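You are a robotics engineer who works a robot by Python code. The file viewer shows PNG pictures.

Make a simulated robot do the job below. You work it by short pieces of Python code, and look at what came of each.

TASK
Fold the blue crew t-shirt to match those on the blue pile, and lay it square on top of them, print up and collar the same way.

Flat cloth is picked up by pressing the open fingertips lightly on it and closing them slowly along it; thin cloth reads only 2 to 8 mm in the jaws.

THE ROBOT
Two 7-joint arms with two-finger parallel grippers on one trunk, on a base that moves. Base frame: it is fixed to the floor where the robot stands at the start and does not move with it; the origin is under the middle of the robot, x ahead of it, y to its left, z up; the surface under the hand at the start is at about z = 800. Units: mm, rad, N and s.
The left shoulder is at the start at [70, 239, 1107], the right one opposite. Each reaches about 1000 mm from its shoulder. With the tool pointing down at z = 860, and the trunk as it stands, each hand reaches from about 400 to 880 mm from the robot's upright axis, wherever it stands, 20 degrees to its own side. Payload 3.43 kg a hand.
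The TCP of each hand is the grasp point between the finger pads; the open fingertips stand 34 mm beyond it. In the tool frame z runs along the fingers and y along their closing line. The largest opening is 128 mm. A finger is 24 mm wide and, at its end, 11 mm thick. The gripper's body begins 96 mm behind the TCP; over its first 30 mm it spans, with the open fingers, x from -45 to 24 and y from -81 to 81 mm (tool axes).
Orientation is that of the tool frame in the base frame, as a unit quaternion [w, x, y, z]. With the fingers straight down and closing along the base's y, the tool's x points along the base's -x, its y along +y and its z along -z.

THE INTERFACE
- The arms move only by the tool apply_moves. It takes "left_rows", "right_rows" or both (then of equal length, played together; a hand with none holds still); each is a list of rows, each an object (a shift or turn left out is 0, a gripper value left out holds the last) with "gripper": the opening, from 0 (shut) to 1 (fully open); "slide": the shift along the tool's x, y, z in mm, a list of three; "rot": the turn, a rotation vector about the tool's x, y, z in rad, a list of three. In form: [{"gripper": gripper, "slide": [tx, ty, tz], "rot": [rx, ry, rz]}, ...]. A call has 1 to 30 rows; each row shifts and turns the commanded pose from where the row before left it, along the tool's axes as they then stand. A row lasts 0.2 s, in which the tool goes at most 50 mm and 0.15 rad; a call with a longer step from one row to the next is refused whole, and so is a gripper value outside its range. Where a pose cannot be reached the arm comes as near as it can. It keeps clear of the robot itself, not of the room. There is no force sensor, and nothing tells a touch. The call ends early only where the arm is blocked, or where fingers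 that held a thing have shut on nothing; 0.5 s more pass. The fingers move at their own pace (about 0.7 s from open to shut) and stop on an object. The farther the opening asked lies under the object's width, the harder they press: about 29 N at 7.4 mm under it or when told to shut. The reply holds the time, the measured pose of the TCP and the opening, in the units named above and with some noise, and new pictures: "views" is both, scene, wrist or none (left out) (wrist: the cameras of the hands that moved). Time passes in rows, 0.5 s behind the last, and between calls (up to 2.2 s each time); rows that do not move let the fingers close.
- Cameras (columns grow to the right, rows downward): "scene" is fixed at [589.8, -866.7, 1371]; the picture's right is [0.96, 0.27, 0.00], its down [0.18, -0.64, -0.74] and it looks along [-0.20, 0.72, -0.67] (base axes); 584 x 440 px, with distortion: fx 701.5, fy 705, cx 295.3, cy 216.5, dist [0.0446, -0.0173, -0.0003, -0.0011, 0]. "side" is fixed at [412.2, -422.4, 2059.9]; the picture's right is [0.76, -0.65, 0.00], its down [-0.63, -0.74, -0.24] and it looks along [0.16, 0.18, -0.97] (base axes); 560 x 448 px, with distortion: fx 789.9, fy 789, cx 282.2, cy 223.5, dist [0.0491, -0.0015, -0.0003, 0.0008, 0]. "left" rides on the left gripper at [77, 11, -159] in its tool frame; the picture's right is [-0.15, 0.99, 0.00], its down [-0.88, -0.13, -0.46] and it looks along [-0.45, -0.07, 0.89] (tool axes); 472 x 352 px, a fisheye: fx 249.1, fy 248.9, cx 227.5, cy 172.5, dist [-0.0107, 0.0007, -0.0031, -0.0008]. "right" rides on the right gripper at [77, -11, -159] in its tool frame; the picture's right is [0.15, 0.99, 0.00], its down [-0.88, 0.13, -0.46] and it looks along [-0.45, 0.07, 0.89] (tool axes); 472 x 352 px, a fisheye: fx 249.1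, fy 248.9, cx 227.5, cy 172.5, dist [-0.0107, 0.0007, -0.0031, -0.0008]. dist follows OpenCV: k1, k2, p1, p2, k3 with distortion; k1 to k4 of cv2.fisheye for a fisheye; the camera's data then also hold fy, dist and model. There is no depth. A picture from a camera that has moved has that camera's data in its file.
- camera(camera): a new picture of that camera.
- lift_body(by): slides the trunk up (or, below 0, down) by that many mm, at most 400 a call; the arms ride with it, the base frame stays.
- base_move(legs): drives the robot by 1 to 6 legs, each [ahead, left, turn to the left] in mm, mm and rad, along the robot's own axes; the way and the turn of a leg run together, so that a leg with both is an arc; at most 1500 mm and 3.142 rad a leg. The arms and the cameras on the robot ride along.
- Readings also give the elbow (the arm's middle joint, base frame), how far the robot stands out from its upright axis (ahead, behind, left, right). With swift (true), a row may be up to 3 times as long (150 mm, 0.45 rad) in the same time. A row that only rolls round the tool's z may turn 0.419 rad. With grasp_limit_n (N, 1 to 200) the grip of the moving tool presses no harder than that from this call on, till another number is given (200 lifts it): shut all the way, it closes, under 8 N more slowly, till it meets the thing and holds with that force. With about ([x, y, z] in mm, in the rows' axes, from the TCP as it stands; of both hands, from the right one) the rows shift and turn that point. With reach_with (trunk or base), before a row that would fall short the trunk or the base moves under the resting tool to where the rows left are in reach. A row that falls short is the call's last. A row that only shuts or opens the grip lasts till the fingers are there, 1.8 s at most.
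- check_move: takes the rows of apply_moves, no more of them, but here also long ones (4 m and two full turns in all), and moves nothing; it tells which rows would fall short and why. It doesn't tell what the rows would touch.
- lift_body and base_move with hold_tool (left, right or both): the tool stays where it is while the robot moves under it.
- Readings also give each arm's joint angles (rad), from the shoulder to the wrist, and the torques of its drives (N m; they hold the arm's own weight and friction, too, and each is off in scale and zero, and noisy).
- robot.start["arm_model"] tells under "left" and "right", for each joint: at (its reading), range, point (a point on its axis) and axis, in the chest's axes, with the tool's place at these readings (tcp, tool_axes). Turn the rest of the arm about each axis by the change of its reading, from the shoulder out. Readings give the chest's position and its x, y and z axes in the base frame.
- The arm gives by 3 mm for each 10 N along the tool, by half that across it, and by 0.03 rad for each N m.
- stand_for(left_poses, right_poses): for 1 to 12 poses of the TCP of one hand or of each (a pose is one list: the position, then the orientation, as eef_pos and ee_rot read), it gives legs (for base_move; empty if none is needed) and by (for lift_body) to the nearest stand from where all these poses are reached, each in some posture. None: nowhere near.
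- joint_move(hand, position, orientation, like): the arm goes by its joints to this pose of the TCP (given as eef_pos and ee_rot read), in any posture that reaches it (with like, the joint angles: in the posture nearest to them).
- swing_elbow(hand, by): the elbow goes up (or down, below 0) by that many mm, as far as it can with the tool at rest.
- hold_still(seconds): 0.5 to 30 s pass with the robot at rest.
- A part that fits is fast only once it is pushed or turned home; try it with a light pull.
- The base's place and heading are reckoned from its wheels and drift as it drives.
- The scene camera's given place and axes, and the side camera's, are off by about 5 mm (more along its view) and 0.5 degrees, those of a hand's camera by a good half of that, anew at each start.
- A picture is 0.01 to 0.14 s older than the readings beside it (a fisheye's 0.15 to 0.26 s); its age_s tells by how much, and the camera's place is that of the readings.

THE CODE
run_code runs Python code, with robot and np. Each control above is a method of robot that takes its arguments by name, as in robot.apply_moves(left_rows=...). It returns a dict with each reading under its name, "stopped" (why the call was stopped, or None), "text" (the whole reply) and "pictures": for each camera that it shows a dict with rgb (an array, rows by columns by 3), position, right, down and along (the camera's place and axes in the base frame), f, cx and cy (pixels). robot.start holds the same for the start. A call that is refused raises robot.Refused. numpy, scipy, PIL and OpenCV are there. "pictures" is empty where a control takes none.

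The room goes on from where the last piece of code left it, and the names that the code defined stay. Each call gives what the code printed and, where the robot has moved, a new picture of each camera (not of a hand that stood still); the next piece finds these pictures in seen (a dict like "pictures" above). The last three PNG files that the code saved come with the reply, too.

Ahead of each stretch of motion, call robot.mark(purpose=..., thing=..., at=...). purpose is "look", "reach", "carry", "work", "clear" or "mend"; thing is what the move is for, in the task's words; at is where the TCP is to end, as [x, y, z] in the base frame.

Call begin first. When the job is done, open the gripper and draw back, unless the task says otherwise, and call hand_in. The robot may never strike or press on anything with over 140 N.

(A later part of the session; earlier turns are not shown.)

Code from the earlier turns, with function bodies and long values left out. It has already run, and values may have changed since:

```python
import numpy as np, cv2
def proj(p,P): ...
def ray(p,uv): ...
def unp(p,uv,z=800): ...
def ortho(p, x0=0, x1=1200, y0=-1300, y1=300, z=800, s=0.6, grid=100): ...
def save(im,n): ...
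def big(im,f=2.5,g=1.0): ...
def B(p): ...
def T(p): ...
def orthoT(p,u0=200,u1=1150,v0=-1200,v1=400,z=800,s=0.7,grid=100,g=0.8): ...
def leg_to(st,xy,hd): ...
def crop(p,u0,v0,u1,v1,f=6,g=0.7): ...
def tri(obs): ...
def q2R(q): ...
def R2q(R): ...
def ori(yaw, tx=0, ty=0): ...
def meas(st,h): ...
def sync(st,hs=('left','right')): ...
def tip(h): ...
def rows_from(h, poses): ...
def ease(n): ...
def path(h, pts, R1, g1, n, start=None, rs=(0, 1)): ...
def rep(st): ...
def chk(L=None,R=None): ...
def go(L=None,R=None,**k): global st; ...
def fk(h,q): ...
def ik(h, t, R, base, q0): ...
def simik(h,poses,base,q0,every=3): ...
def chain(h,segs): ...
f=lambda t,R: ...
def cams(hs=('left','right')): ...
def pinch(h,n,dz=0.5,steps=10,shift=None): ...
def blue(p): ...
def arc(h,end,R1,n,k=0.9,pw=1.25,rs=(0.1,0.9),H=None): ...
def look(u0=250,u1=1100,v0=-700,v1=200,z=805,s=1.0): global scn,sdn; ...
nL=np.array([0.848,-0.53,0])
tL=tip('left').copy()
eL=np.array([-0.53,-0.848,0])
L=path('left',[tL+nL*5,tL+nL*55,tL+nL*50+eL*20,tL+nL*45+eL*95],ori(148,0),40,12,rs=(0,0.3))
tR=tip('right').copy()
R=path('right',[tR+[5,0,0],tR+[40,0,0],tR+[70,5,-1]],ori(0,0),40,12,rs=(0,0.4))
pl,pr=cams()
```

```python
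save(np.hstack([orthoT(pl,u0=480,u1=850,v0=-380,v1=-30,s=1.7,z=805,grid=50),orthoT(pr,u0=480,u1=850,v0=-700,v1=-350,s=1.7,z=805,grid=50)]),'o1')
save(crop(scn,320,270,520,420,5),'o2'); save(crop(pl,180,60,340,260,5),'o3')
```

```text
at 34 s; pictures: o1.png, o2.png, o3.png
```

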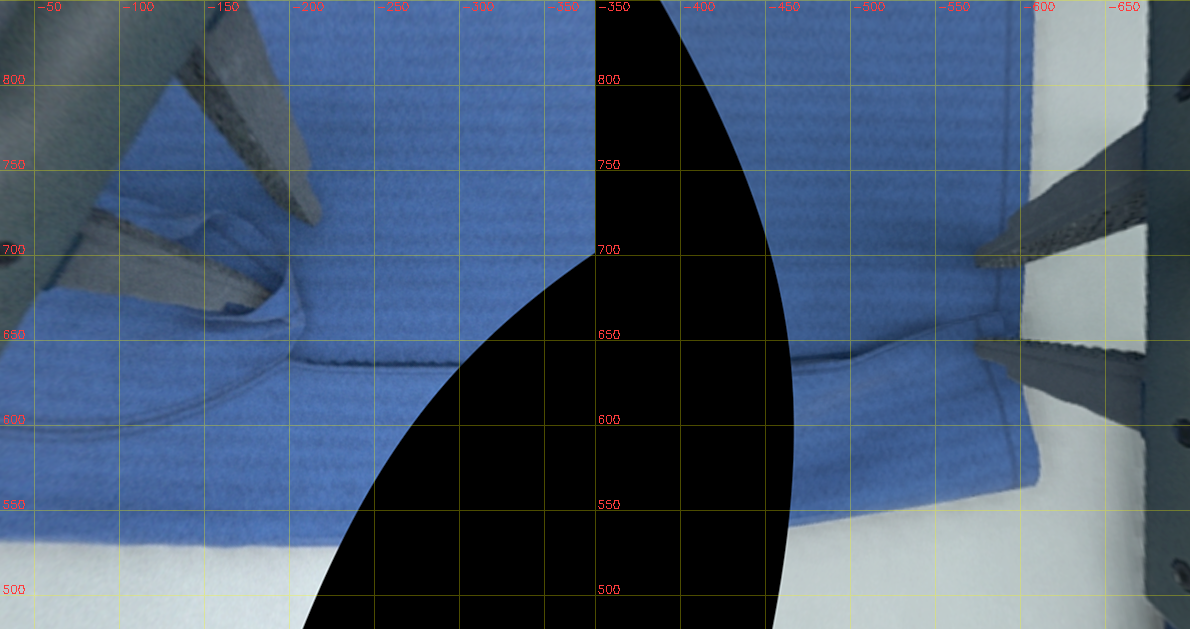

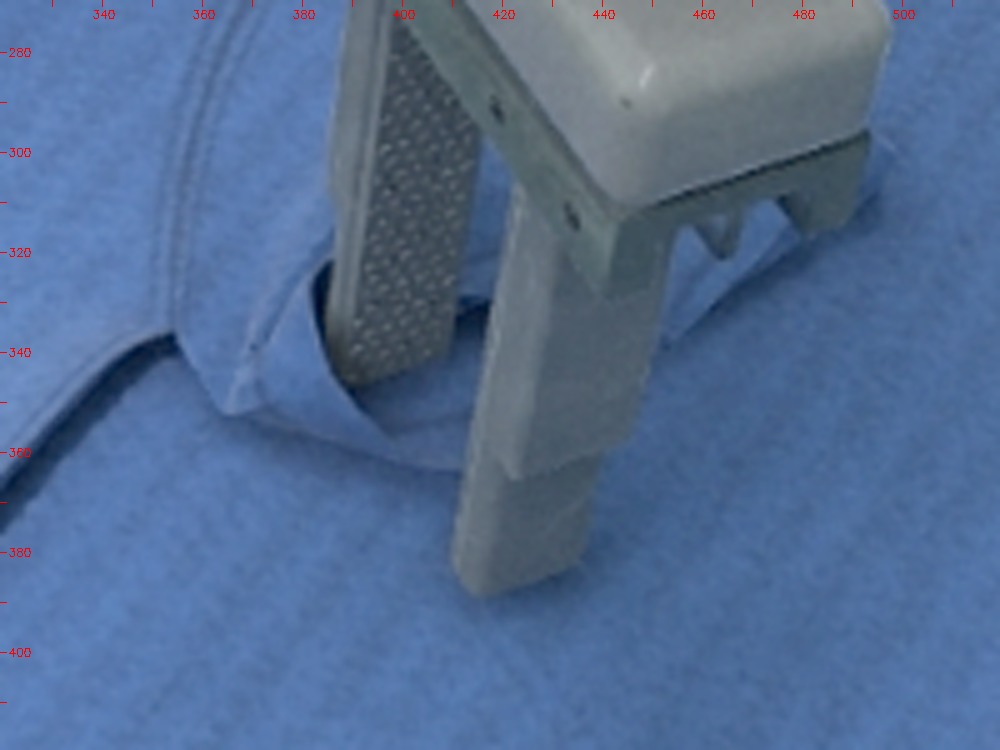

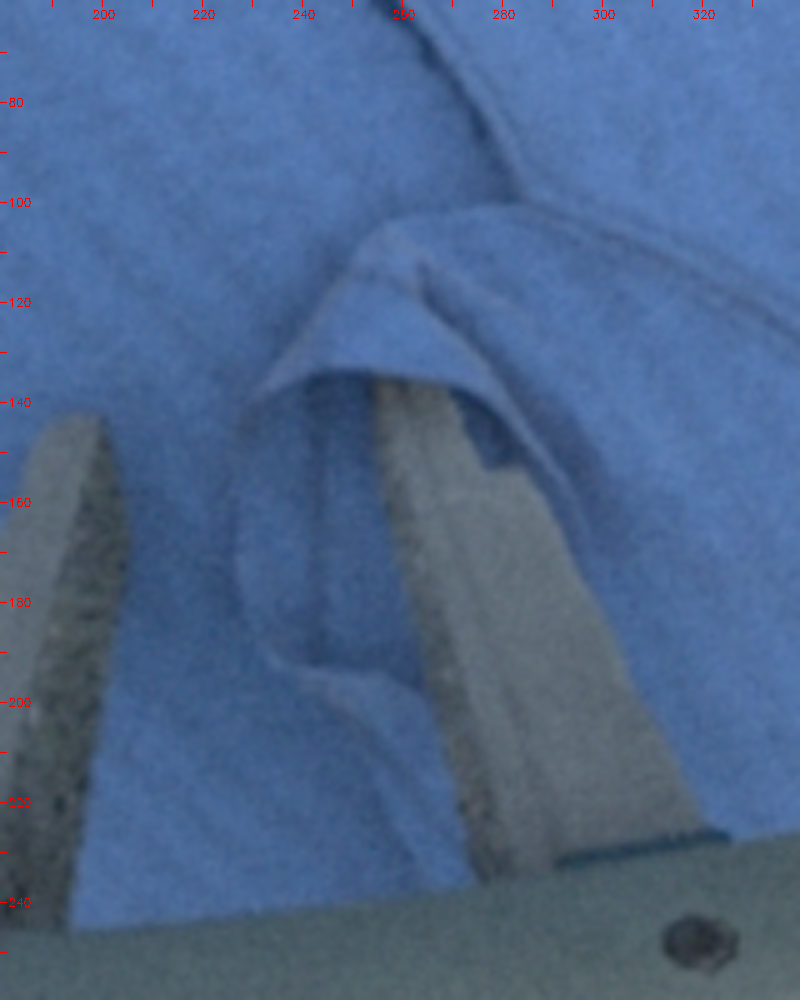

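```python
tL=tip('left').copy(); tR=tip('right').copy()
L=path('left',[tL+[8,4,70],tL+[0,20,110],[580,30,900],[570,38,838]],ori(180,0),30,16,rs=(0.2,1))
R=path('right',[tR+[0,0,50],[598,-590,870],[598,-590,838]],ori(0,0),30,16)
L=[(p,r,40 if i<5 else g) for i,(p,r,g) in enumerate(L)]
chk(L,R)
robot.mark(purpose='reach',thing='blue crew t-shirt',at=B(L[-1][0]-34*L[-1][1][:,2]).tolist())
go(L,R)
look(); pl,pr=cams()
save(np.hstack([orthoT(pl,u0=480,u1=950,v0=-220,v1=130,s=1.7,z=805,grid=50),orthoT(pr,u0=480,u1=950,v0=-700,v1=-350,s=1.7,z=805,grid=50)]),'o3')
```

```text
left_rows max step 36.4 0.058
right_rows max step 9.8 0.0
every row is in reach
left tip [568.9  39.  840.5] err [-1.1  1.   2.5] rot err [-0.2 -0.  -0.1] gap 29.7 q [1.471, 0.866, -2.061, 1.749, -1.759, 1.023, -0.606] tau [31.27, 0.44, 9.65, 1.66, 0.16, 0.05, 0.39] elbow [ 375.  256. 1292.]
right tip [ 598.1 -589.3  838.5] err [0.1 0.7 0.5] rot err [ 0.1 -0.1 -0.1] gap 30.8 q [1.203, 0.799, -1.628, 1.635, -1.861, 1.267, -0.693] tau [21.09, 5.83, 8.02, 1.01, 0.07, 0.02, 0.08] elbow [ 365. -814. 1219.]
t 38.4 stopped None chest [   8. -286. 1337.]
at 38 s; pictures: scene, right, left, side, o2.png, o1.png, o3.png
```

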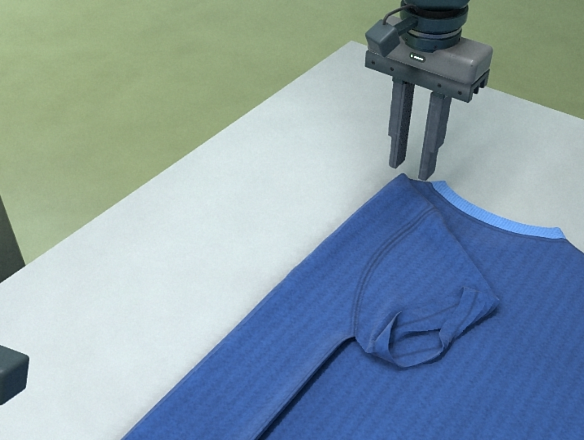

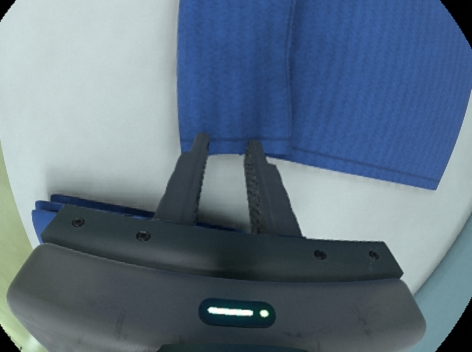

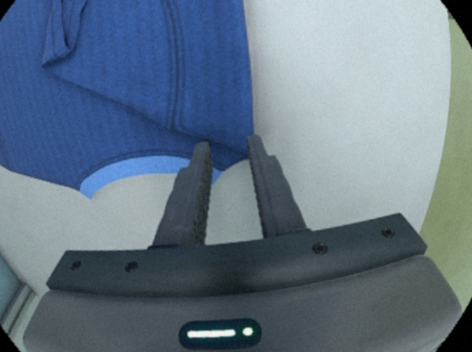

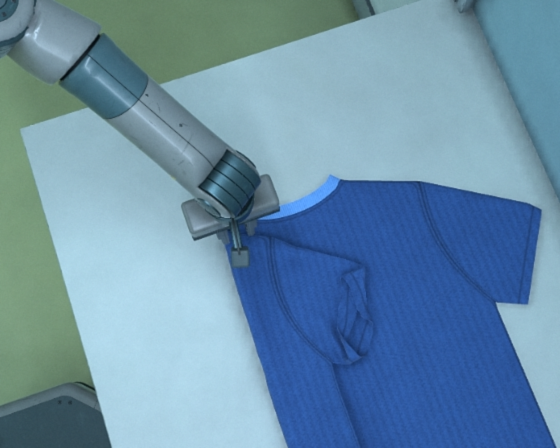

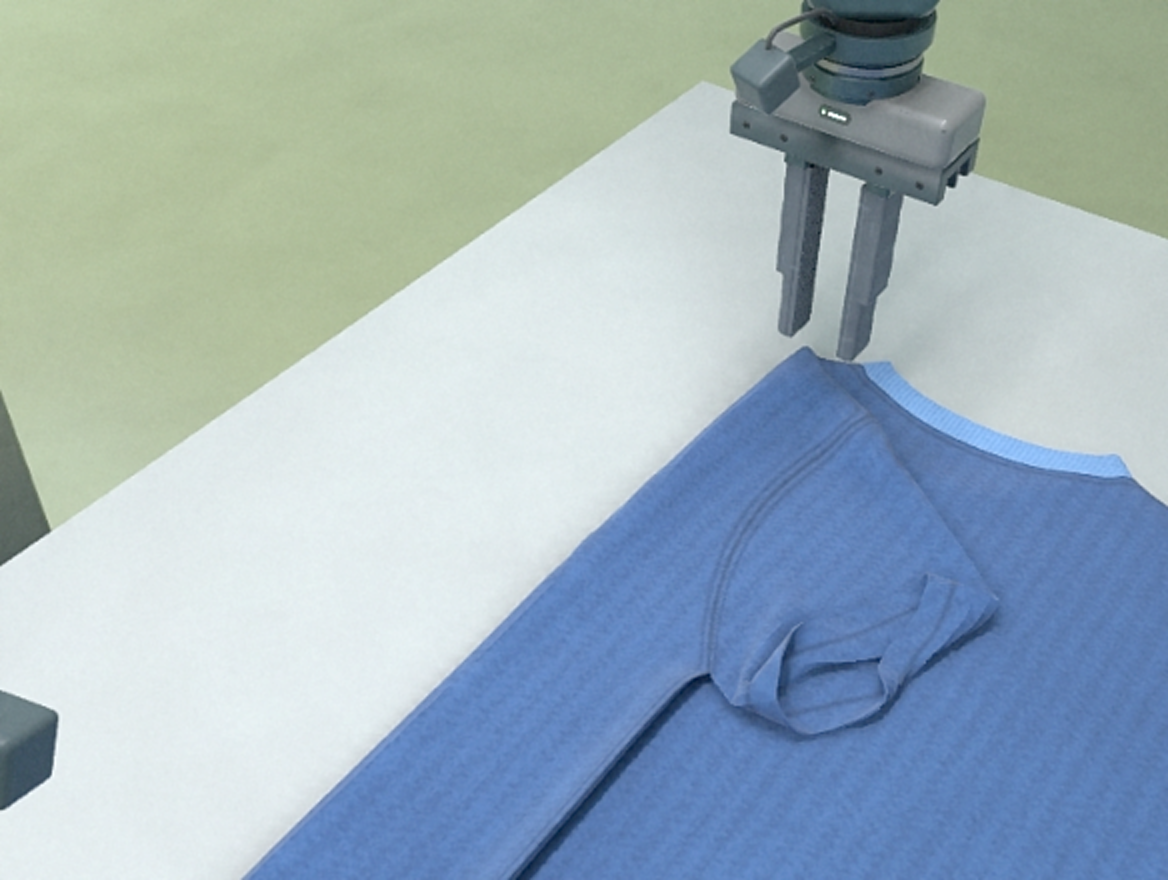

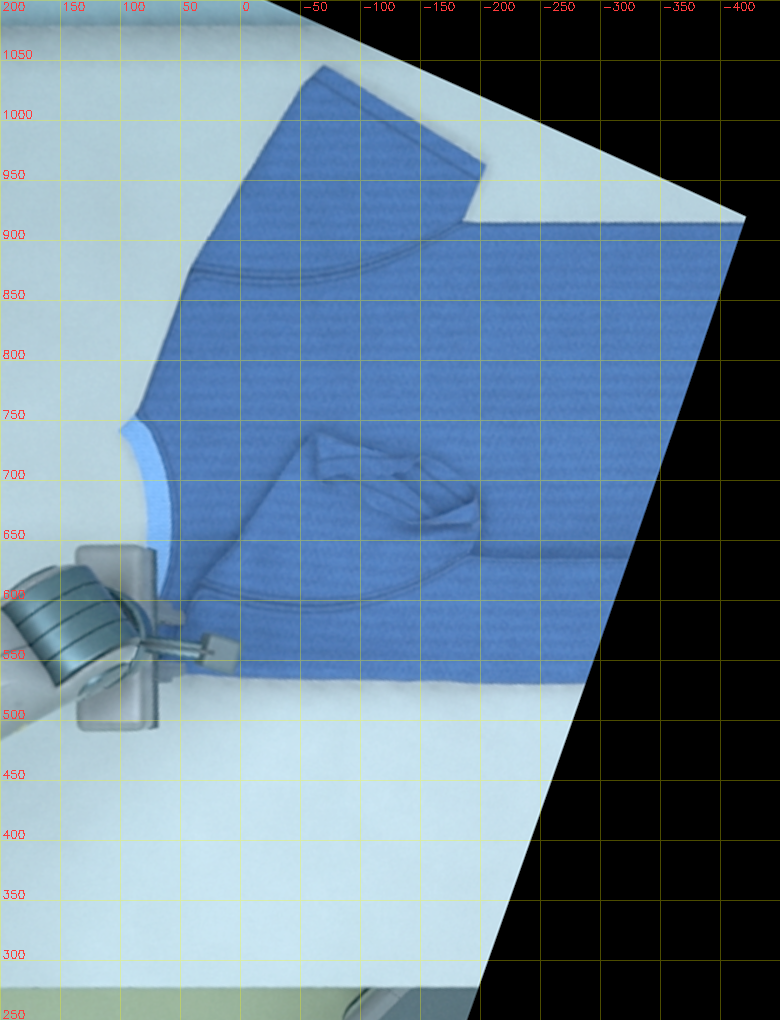

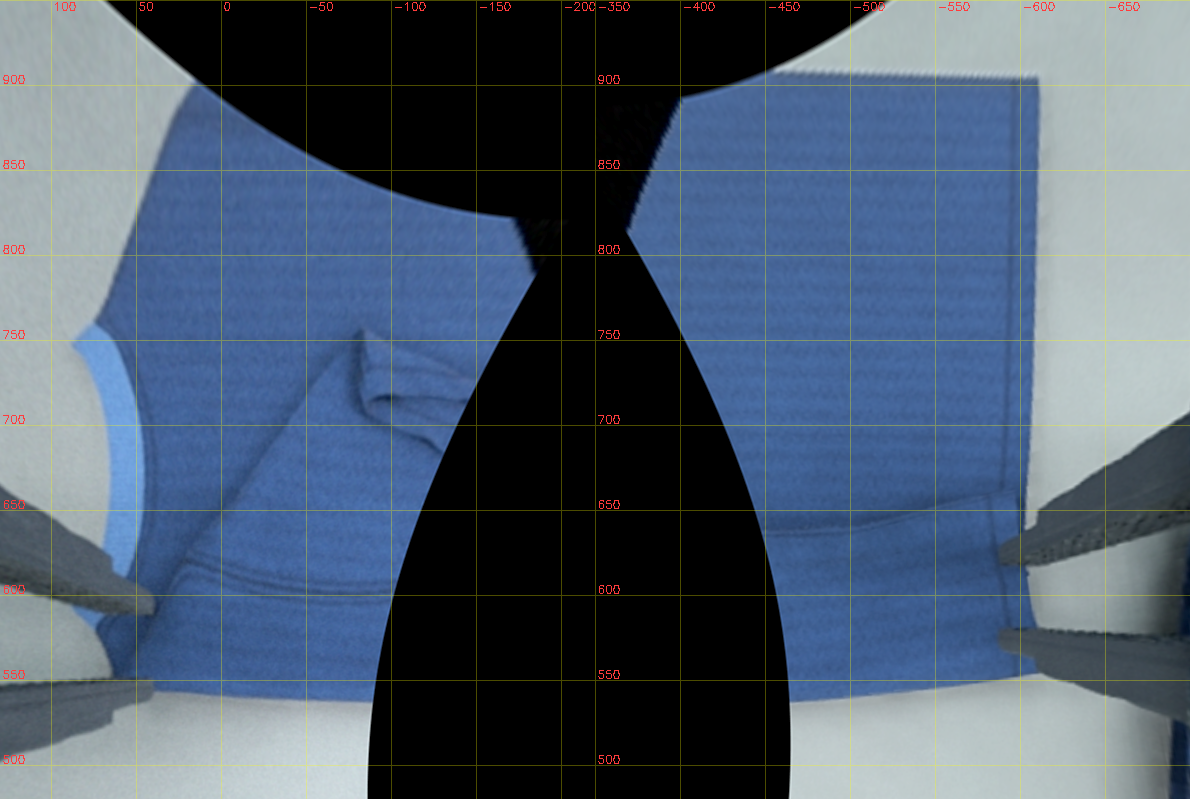

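```python
robot.mark(purpose='reach',thing='blue crew t-shirt',at=B([574,34,836]).tolist())
go(path('left',[[574,34,810],[574,34,800.5]],ori(180),30,6),path('right',[[588,-588,810],[588,-588,802.5]],ori(0),30,6))
robot.mark(purpose='work',thing='blue crew t-shirt',at=B([544,34,836]).tolist())
go(path('left',[[549,34,800.5]],ori(180),30,7),path('right',[[538,-588,802.5]],ori(0),30,7))
look(); pl,pr=cams()
save(np.hstack([orthoT(pl,u0=450,u1=950,v0=-220,v1=130,s=1.7,z=803,grid=50),orthoT(pr,u0=450,u1=950,v0=-700,v1=-350,s=1.7,z=803,grid=50)]),'o3')
```

```text
left tip [573.3  35.3 804.9] err [-0.7  1.3  4.4] rot err [-0.2  0.1 -0. ] gap 29.7 q [1.401, 0.822, -2.058, 1.67, -1.777, 0.977, -0.618] tau [30.52, 2.55, 6.7, 2.89, -0.01, -0.03, 0.3] elbow [ 384.  243. 1270.]
right tip [ 588.3 -587.5  805. ] err [0.3 0.5 2.5] rot err [-0.2 -0.  -0.2] gap 29.7 q [1.15, 0.782, -1.642, 1.611, -1.904, 1.223, -0.682] tau [18.54, 5.32, 5.83, 0.67, 0.24, 0.09, 0.03] elbow [ 362. -809. 1202.]
t 40.3 stopped None chest [   6. -286. 1337.]
left tip [548.5  34.5 804.4] err [-0.5  0.5  3.9] rot err [-0.3 -0.1 -0.1] gap 29.7 q [1.398, 0.859, -2.066, 1.758, -1.84, 0.979, -0.55] tau [28.7, 3.9, 7.2, 3.74, 0.16, 0.29, 0.4] elbow [ 373.  255. 1270.]
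right tip [ 539.3 -587.4  805.1] err [1.3 0.6 2.6] rot err [-0.2 -0.1 -0.1] gap 30.0 q [1.121, 0.857, -1.655, 1.78, -1.972, 1.229, -0.574] tau [15.57, 7.45, 5.47, 1.83, 0.38, 0.29, 0.05] elbow [ 338. -832. 1202.]
t 42.2 stopped None chest [   7. -286. 1337.]
at 42 s; pictures: scene, right, left, side, o2.png, o1.png, o3.png
```

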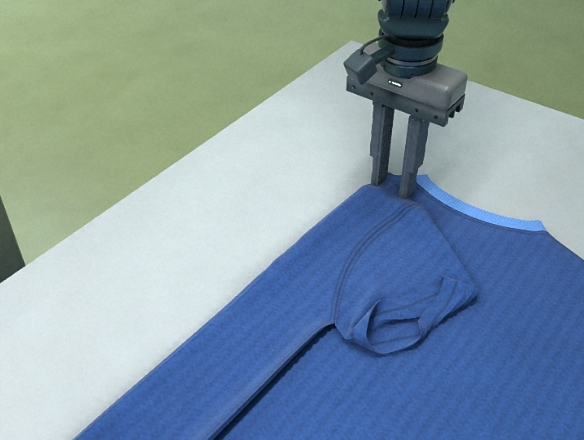

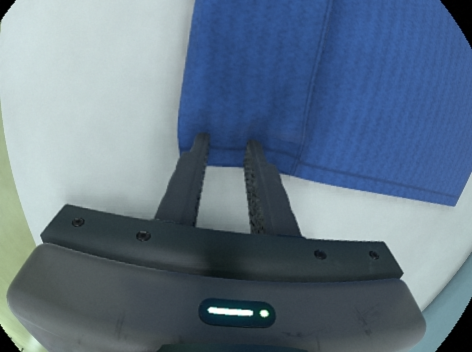

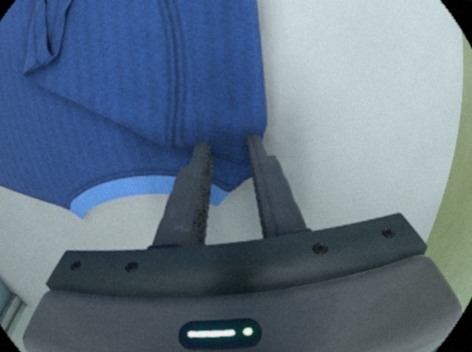

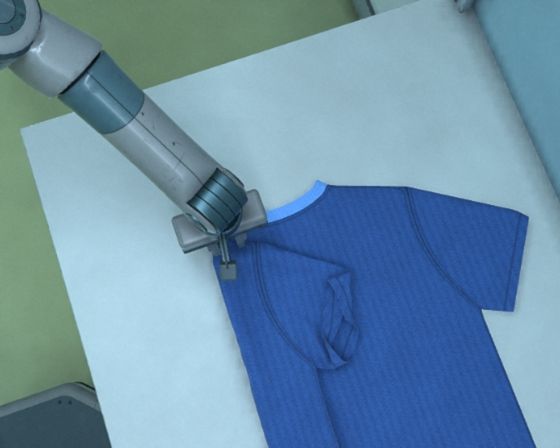

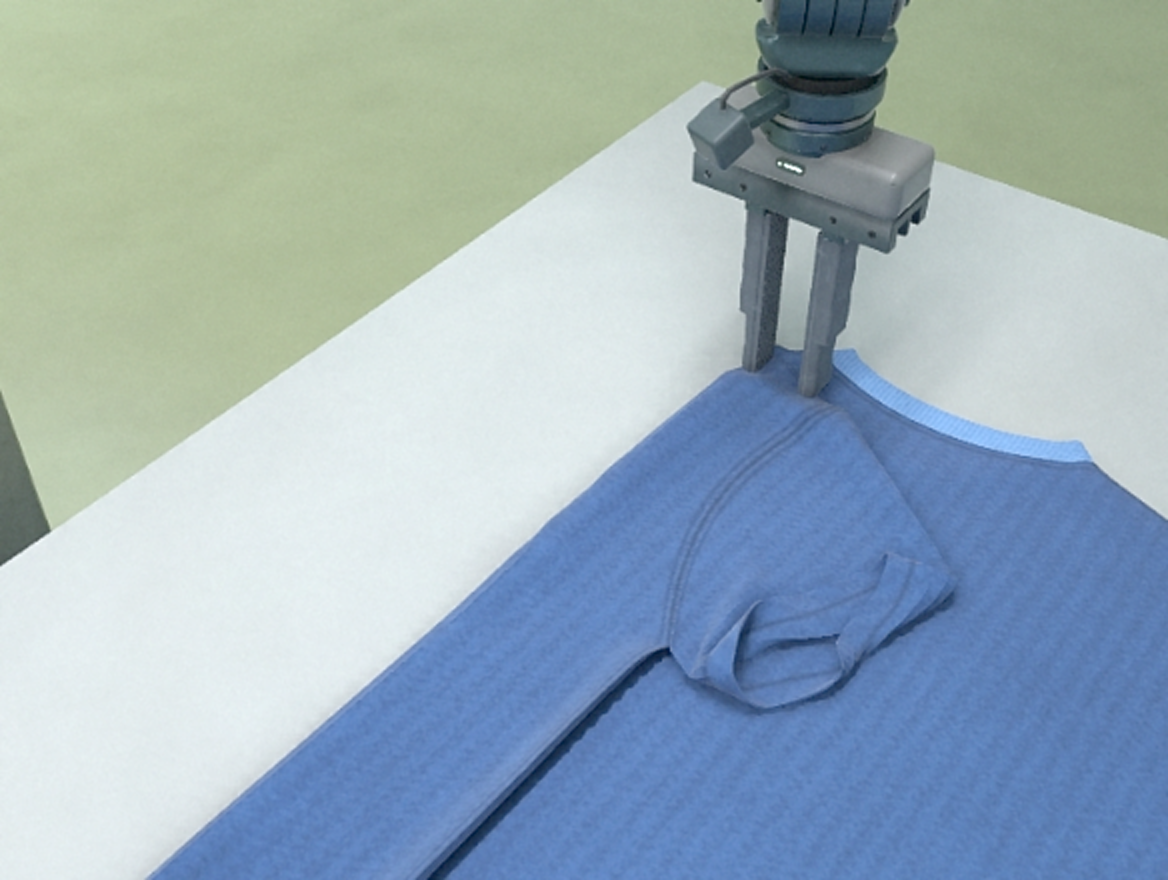

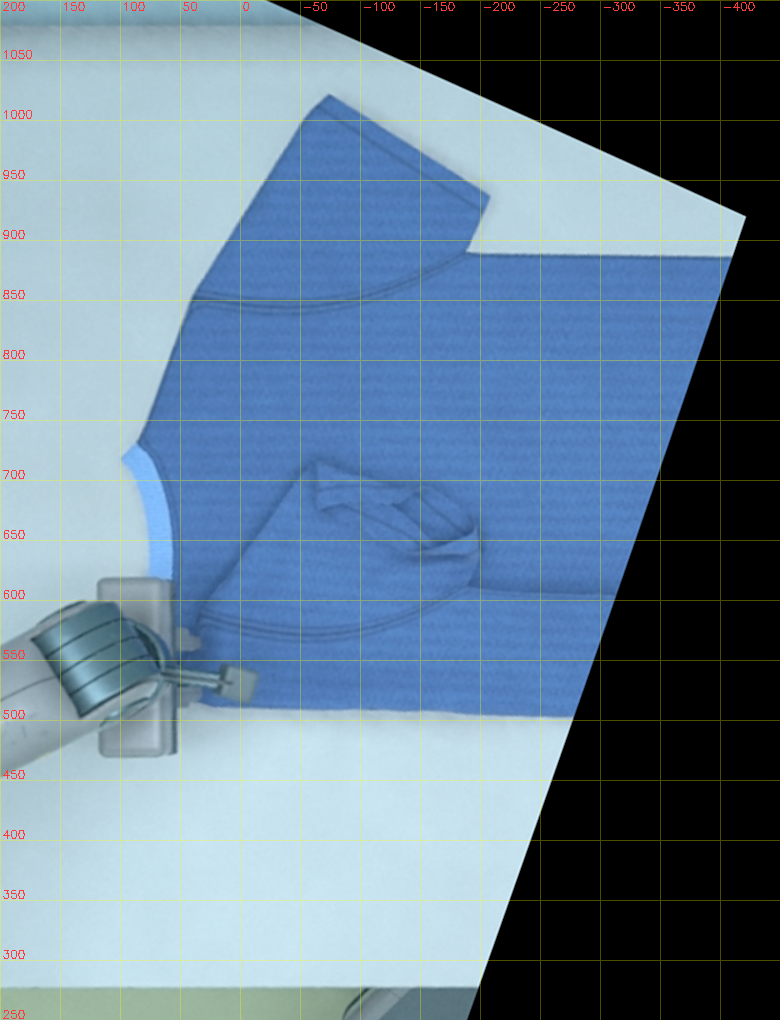

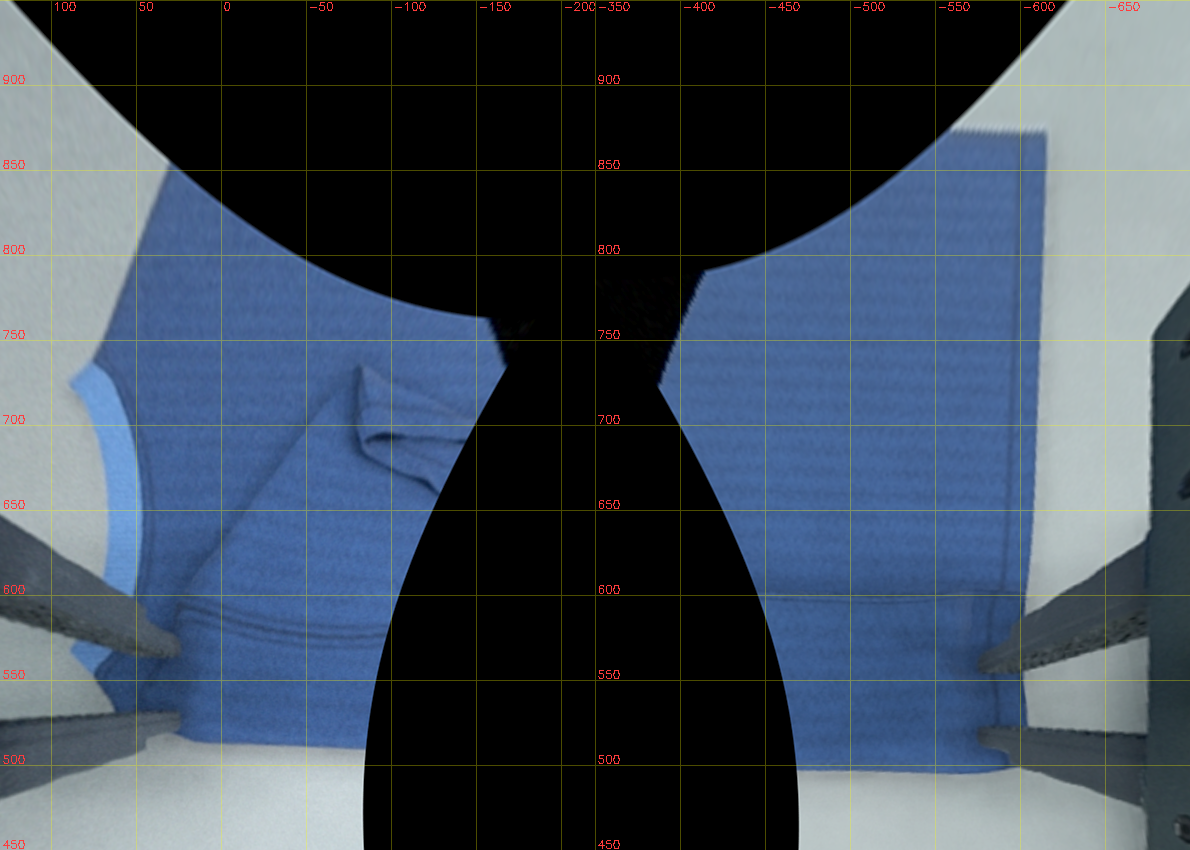

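```python
L=path('left',[[360,34,800.7]],ori(180),30,16); R=path('right',[[358,-588,802.7]],ori(0),30,16)
chk(L,R)
robot.mark(purpose='work',thing='blue crew t-shirt',at=B([360,34,836]).tolist())
go(L,R)
look(); pl,pr=cams()
save(np.hstack([orthoT(pl,u0=270,u1=770,v0=-220,v1=130,s=1.7,z=803,grid=50),orthoT(pr,u0=270,u1=770,v0=-700,v1=-350,s=1.7,z=803,grid=50)]),'o3')
```

```text
left_rows max step 15.6 0.0
right_rows max step 14.8 0.0
every row is in reach
left tip [360.6  34.4 804.3] err [0.6 0.4 3.6] rot err [-0.3 -0.1 -0.1] gap 29.7 q [1.297, 1.077, -2.162, 2.264, -2.283, 1.059, -0.138] tau [16.44, 5.14, 4.01, 6.66, 0.35, 0.1, 0.24] elbow [ 293.  314. 1257.]
right tip [ 359.1 -587.6  805.4] err [1.1 0.4 2.7] rot err [-0.2 -0.1 -0.2] gap 30.2 q [0.967, 1.061, -1.731, 2.269, -2.272, 1.271, -0.236] tau [9.41, 10.11, 3.44, 3.44, 0.43, 0.2, 0.16] elbow [ 256. -887. 1197.]
t 45.9 stopped None chest [   5. -286. 1335.]
at 46 s; pictures: scene, right, left, side, o2.png, o1.png, o3.png
```

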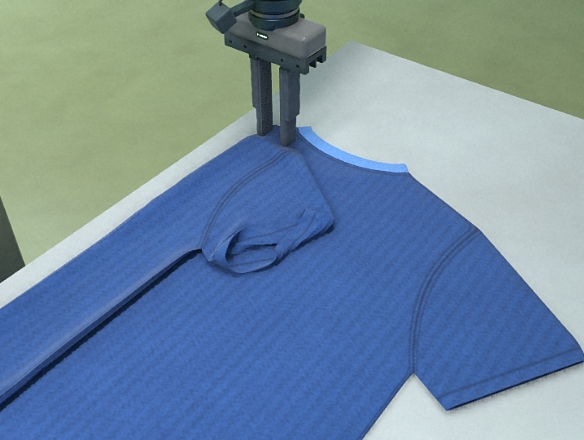

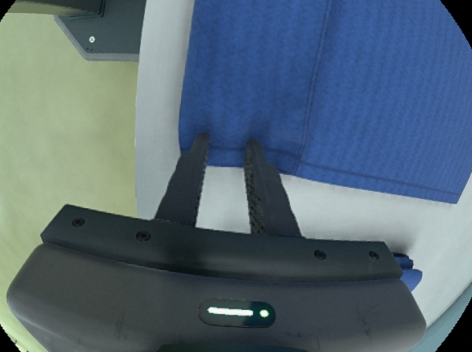

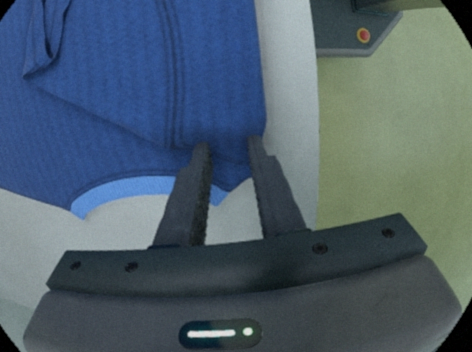

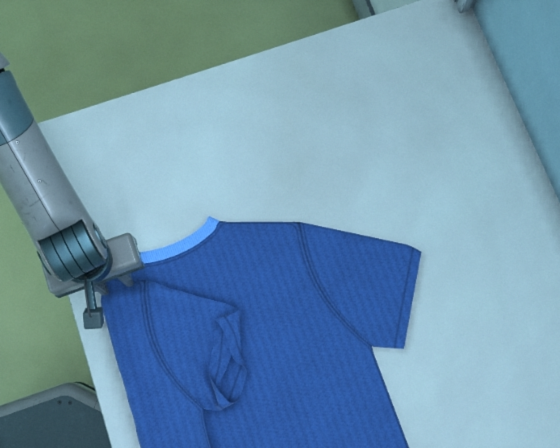

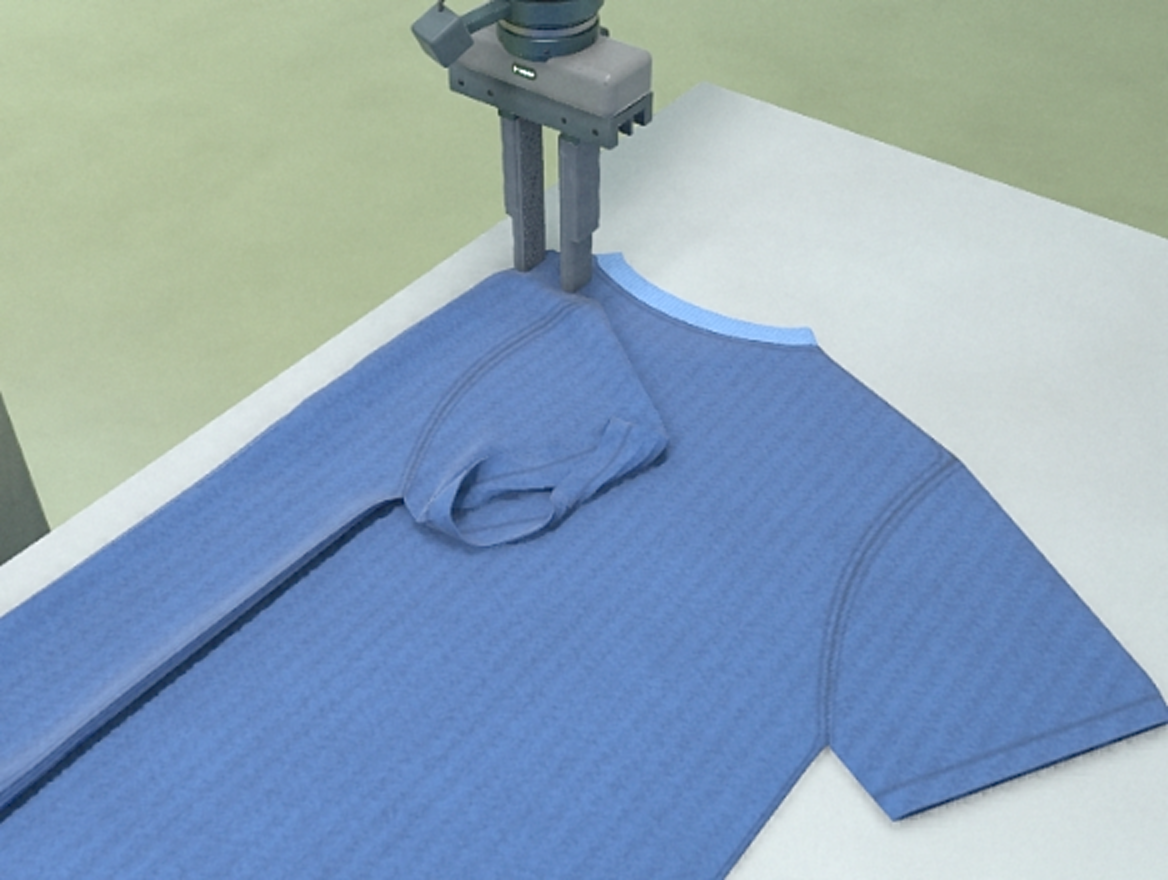

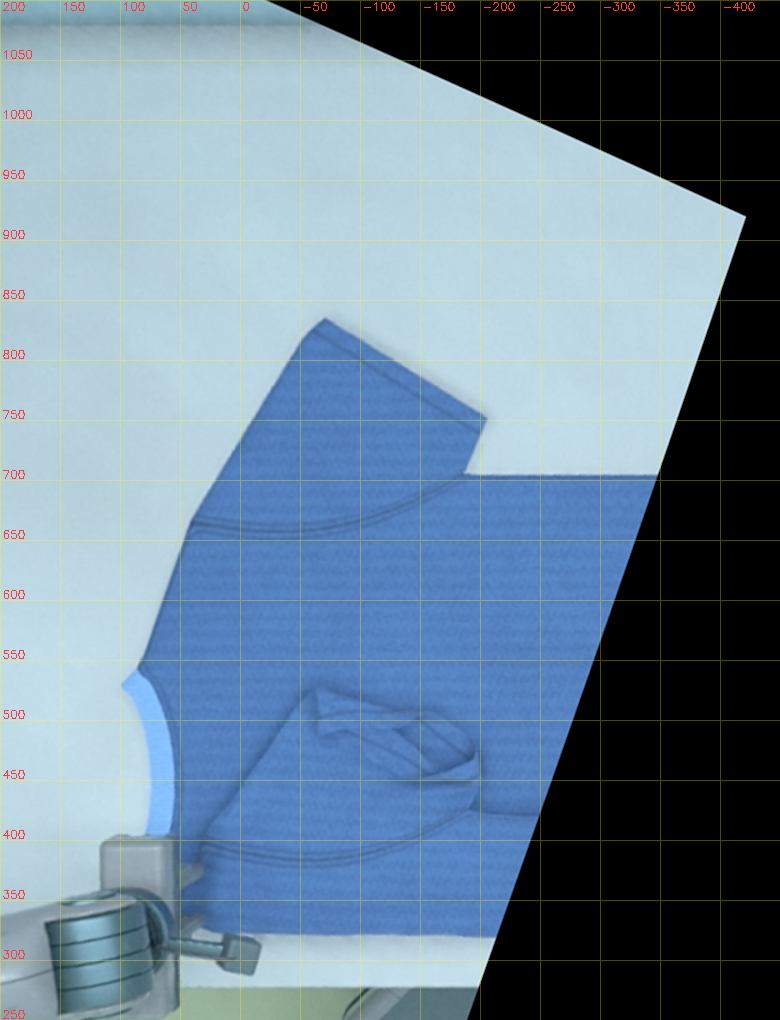

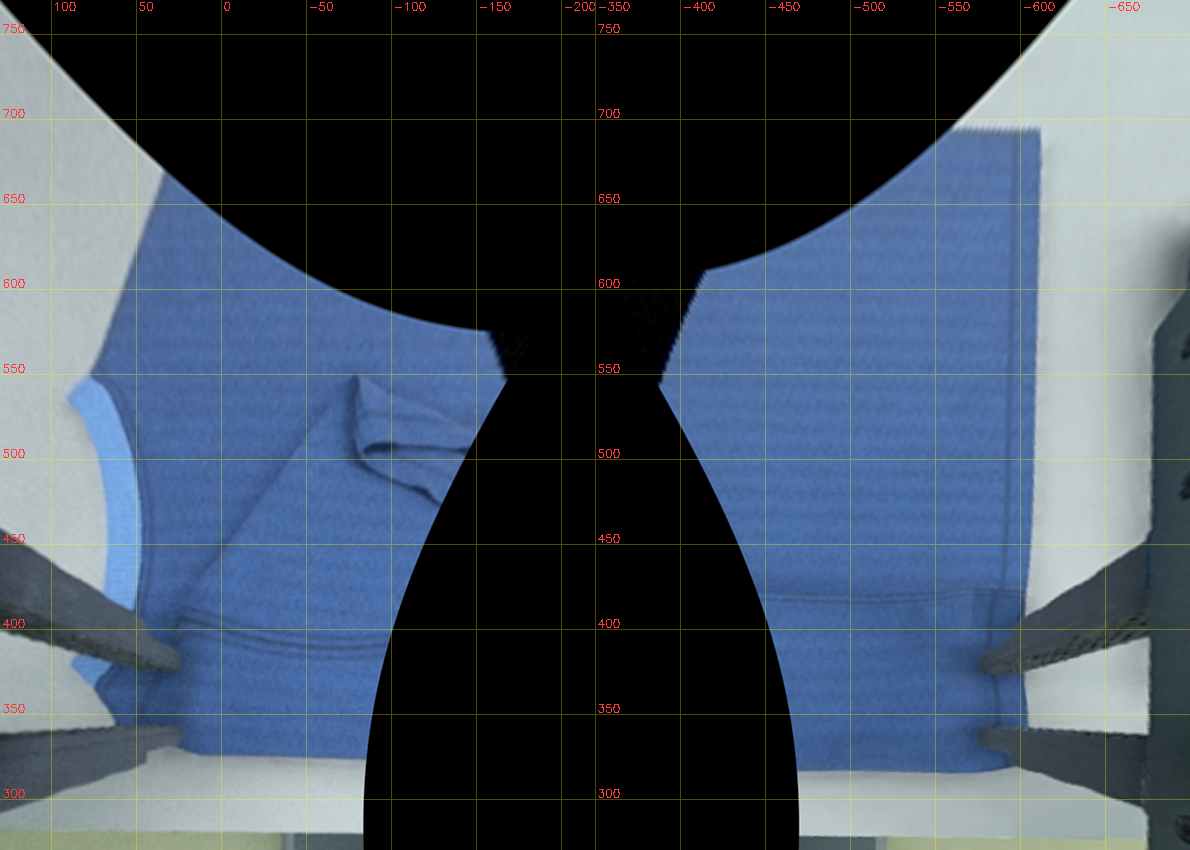

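```python
tL=tip('left').copy(); tR=tip('right').copy()
L=path('left',[tL+[0,0,55],[400,10,865],[462,-70,845]],ori(148,0),10,16,rs=(0.15,1))
L=[(p,r,30 if i<4 else g) for i,(p,r,g) in enumerate(L)]
R=path('right',[tR+[0,0,70],[600,-590,890],[682,-592,870],[682,-592,835]],ori(0,0),38,16)
chk(L,R)
robot.mark(purpose='reach',thing='blue crew t-shirt',at=B(L[-1][0]-34*L[-1][1][:,2]).tolist())
go(L,R)
look(); pl,pr=cams()
save(np.hstack([big(pl['rgb'],1.9,0.7),cv2.resize(orthoT(pr,u0=400,u1=770,v0=-700,v1=-400,s=1.7,z=802,grid=50),(542,669))]),'o3')
save(crop(scn,180,170,360,300,6),'o2')
```

```text
left_rows max step 16.3 0.054
right_rows max step 41.5 0.0
every row is in reach
left tip [461.3 -68.6 847.2] err [-0.7  1.4  2.2] rot err [0.  0.2 0.2] gap 10.6 q [1.473, 0.754, -2.128, 2.114, -1.993, 1.089, -0.627] tau [30.77, 1.78, 8.46, 5.46, -0.06, -0.13, 0.37] elbow [ 407.  221. 1287.]
right tip [ 682.  -591.7  835.9] err [0.  0.3 0.9] rot err [ 0.2  0.1 -0.1] gap 35.8 q [1.222, 0.649, -1.587, 1.288, -1.78, 1.274, -0.909] tau [23.99, 5.21, 7.45, 0.7, -0.03, -0.08, 0.17] elbow [ 405. -764. 1213.]
t 49.7 stopped None chest [   8. -286. 1336.]
at 50 s; pictures: scene, right, left, side, o1.png, o3.png, o2.png
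```

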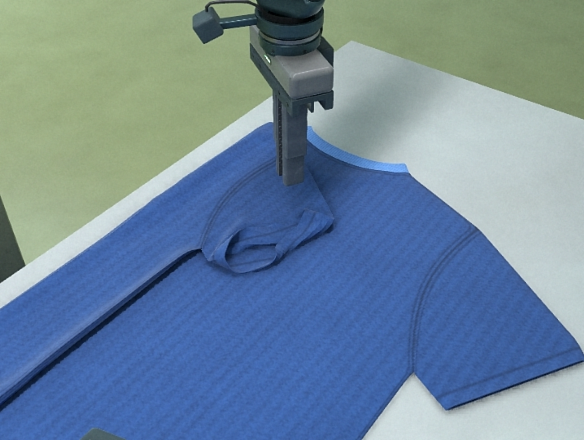

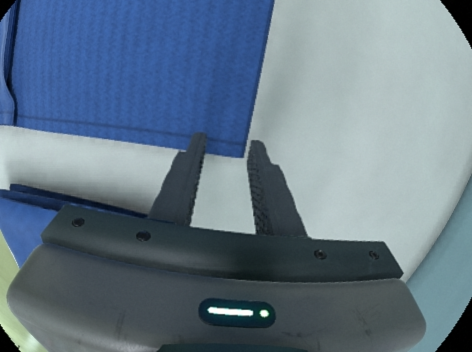

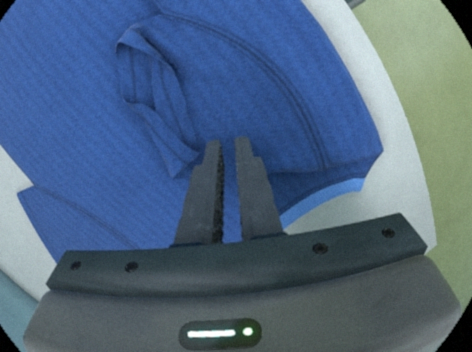

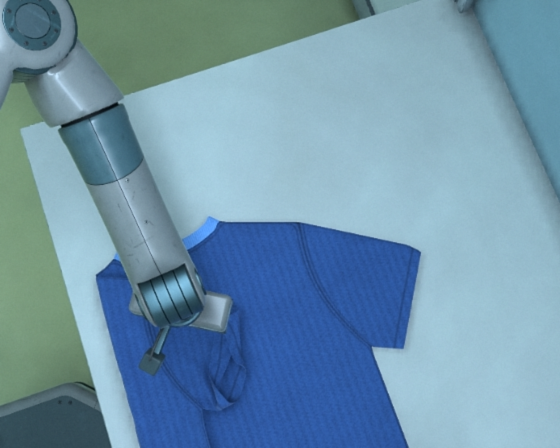

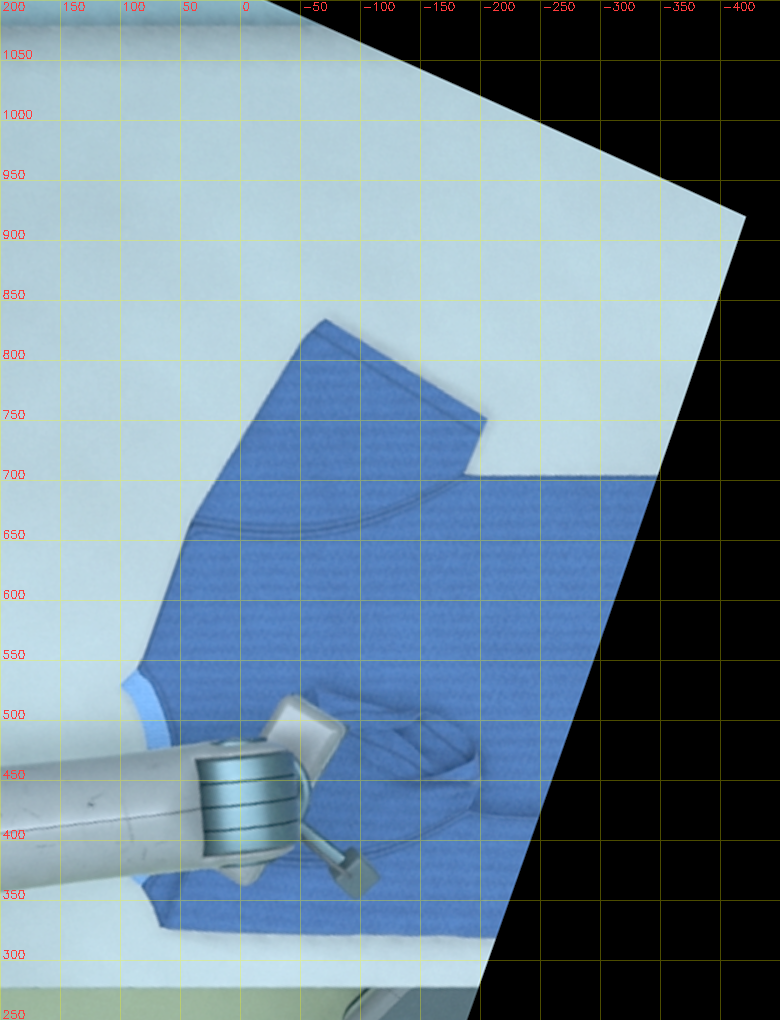

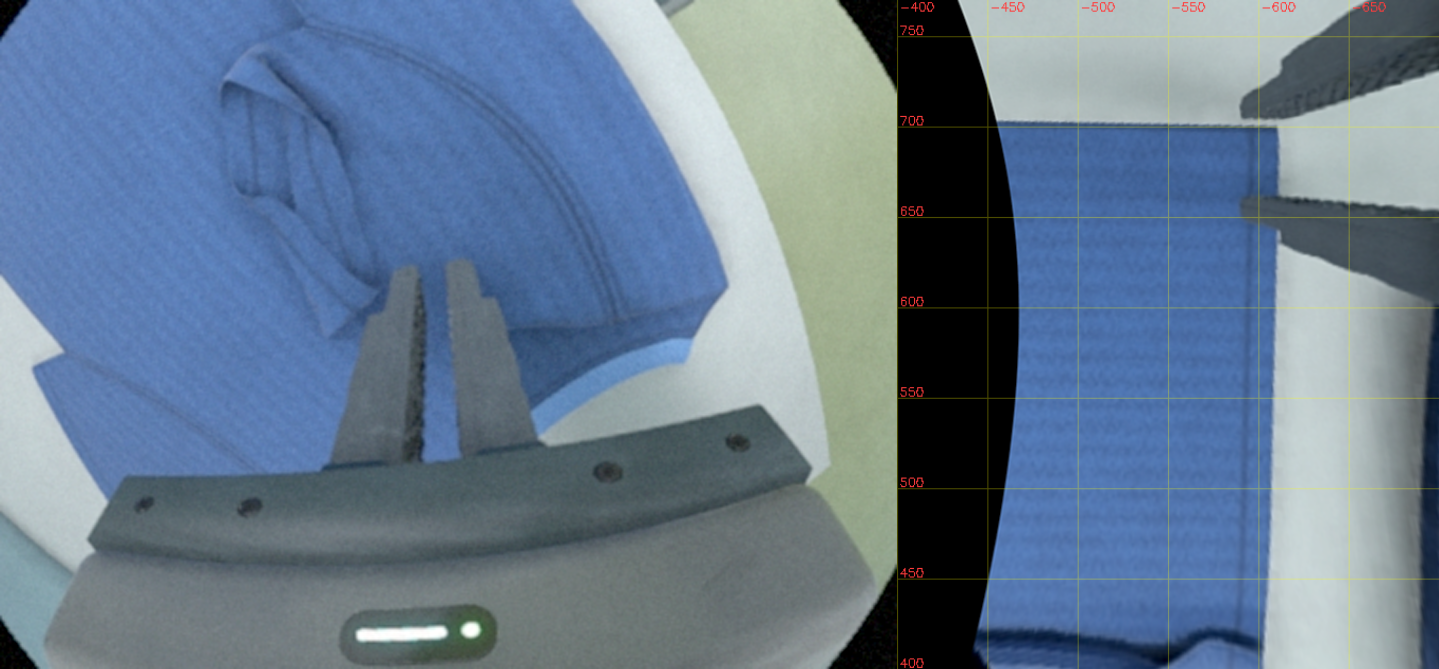

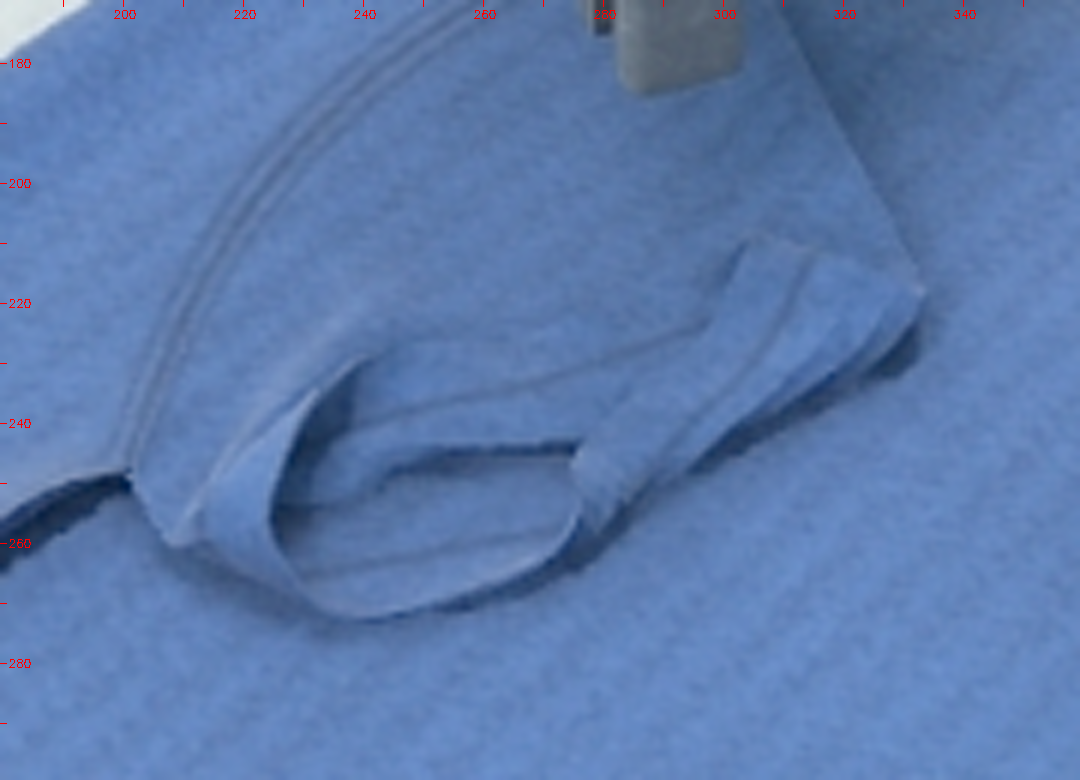

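```python
a=orthoT(sdn,u0=380,u1=600,v0=-260,v1=-20,s=2.4,z=805,grid=20,g=0.7); b=orthoT(scn,u0=380,u1=600,v0=-260,v1=-20,s=2.4,z=805,grid=20,g=0.7); c=orthoT(pl,u0=380,u1=600,v0=-260,v1=-20,s=2.4,z=805,grid=20,g=0.7)
save(np.hstack([a,b,c]),'o1')
print(T(pl['position']),T(scn['position']),T(sdn['position']))
```

```text
[ 411.58304848 -128.68657353 1040.8       ] [ 861.51057917 -597.35454462 1371.        ] [ 536.31500312 -246.36724098 2059.9       ]
at 50 s; pictures: o1.png
```

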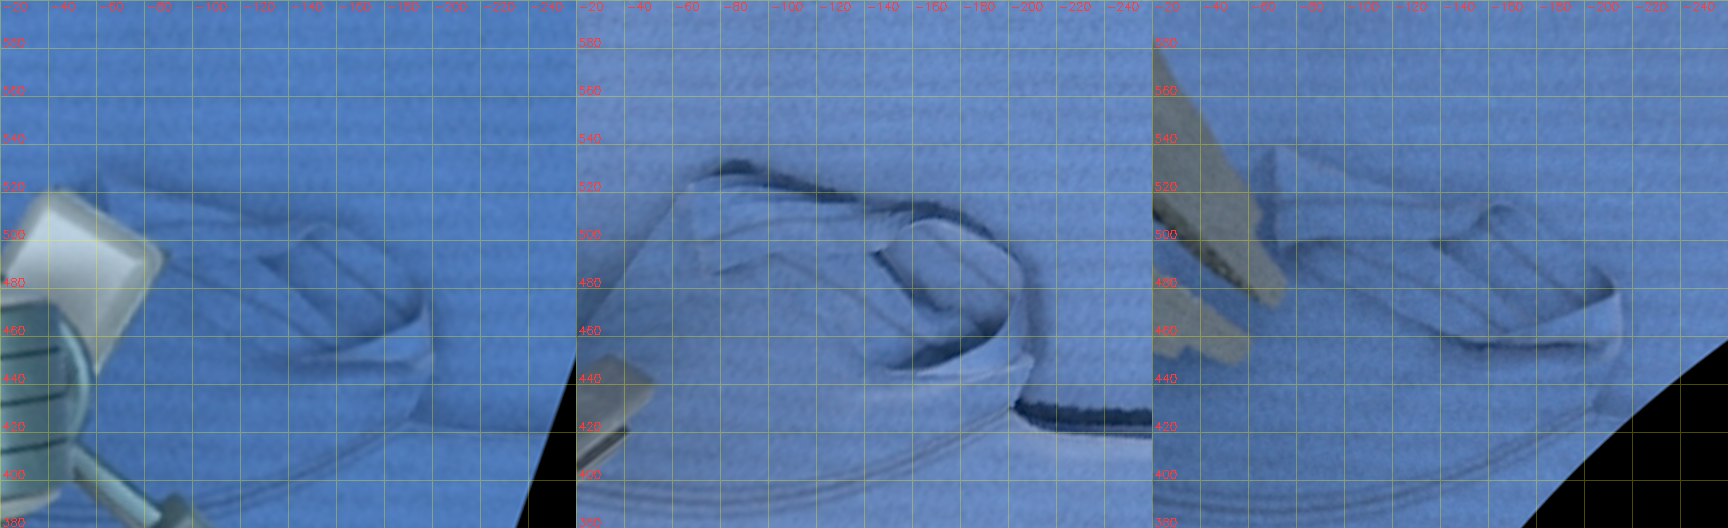

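```python
L=path('left',[[462,-78,812],[466,-80,810],[480,-83,810],[552,-100,810]],ori(158,0),10,12,rs=(0,0.3))
robot.mark(purpose='mend',thing='blue crew t-shirt',at=B(L[-1][0]-34*L[-1][1][:,2]).tolist())
go(L)
look(); pl,pr=cams()
save(big(pl['rgb'],1.9,0.7),'o3')
save(crop(scn,180,150,420,320,4.5),'o2')
```

```text
left tip [550.8 -98.6 811.5] err [-1.2  1.4  1.5] rot err [-0.2 -0.2  0.1] gap 10.4 q [1.407, 0.611, -2.058, 1.782, -1.866, 1.038, -0.654] tau [34.22, 1.12, 8.87, 2.74, 0.14, 0.1, 0.22] elbow [ 438.  170. 1262.]
right tip [ 682.  -592.   835.5] err [-0.   0.   0.5] rot err [ 0.2  0.1 -0.1] gap 35.8 q [1.222, 0.649, -1.587, 1.288, -1.782, 1.272, -0.909] tau [24.22, 4.31, 7.56, 0.27, 0.07, 0.0, 0.1] elbow [ 405. -764. 1213.]
t 53.6 stopped None chest [   8. -286. 1337.]
at 54 s; pictures: scene, left, side, o1.png, o3.png, o2.png
```

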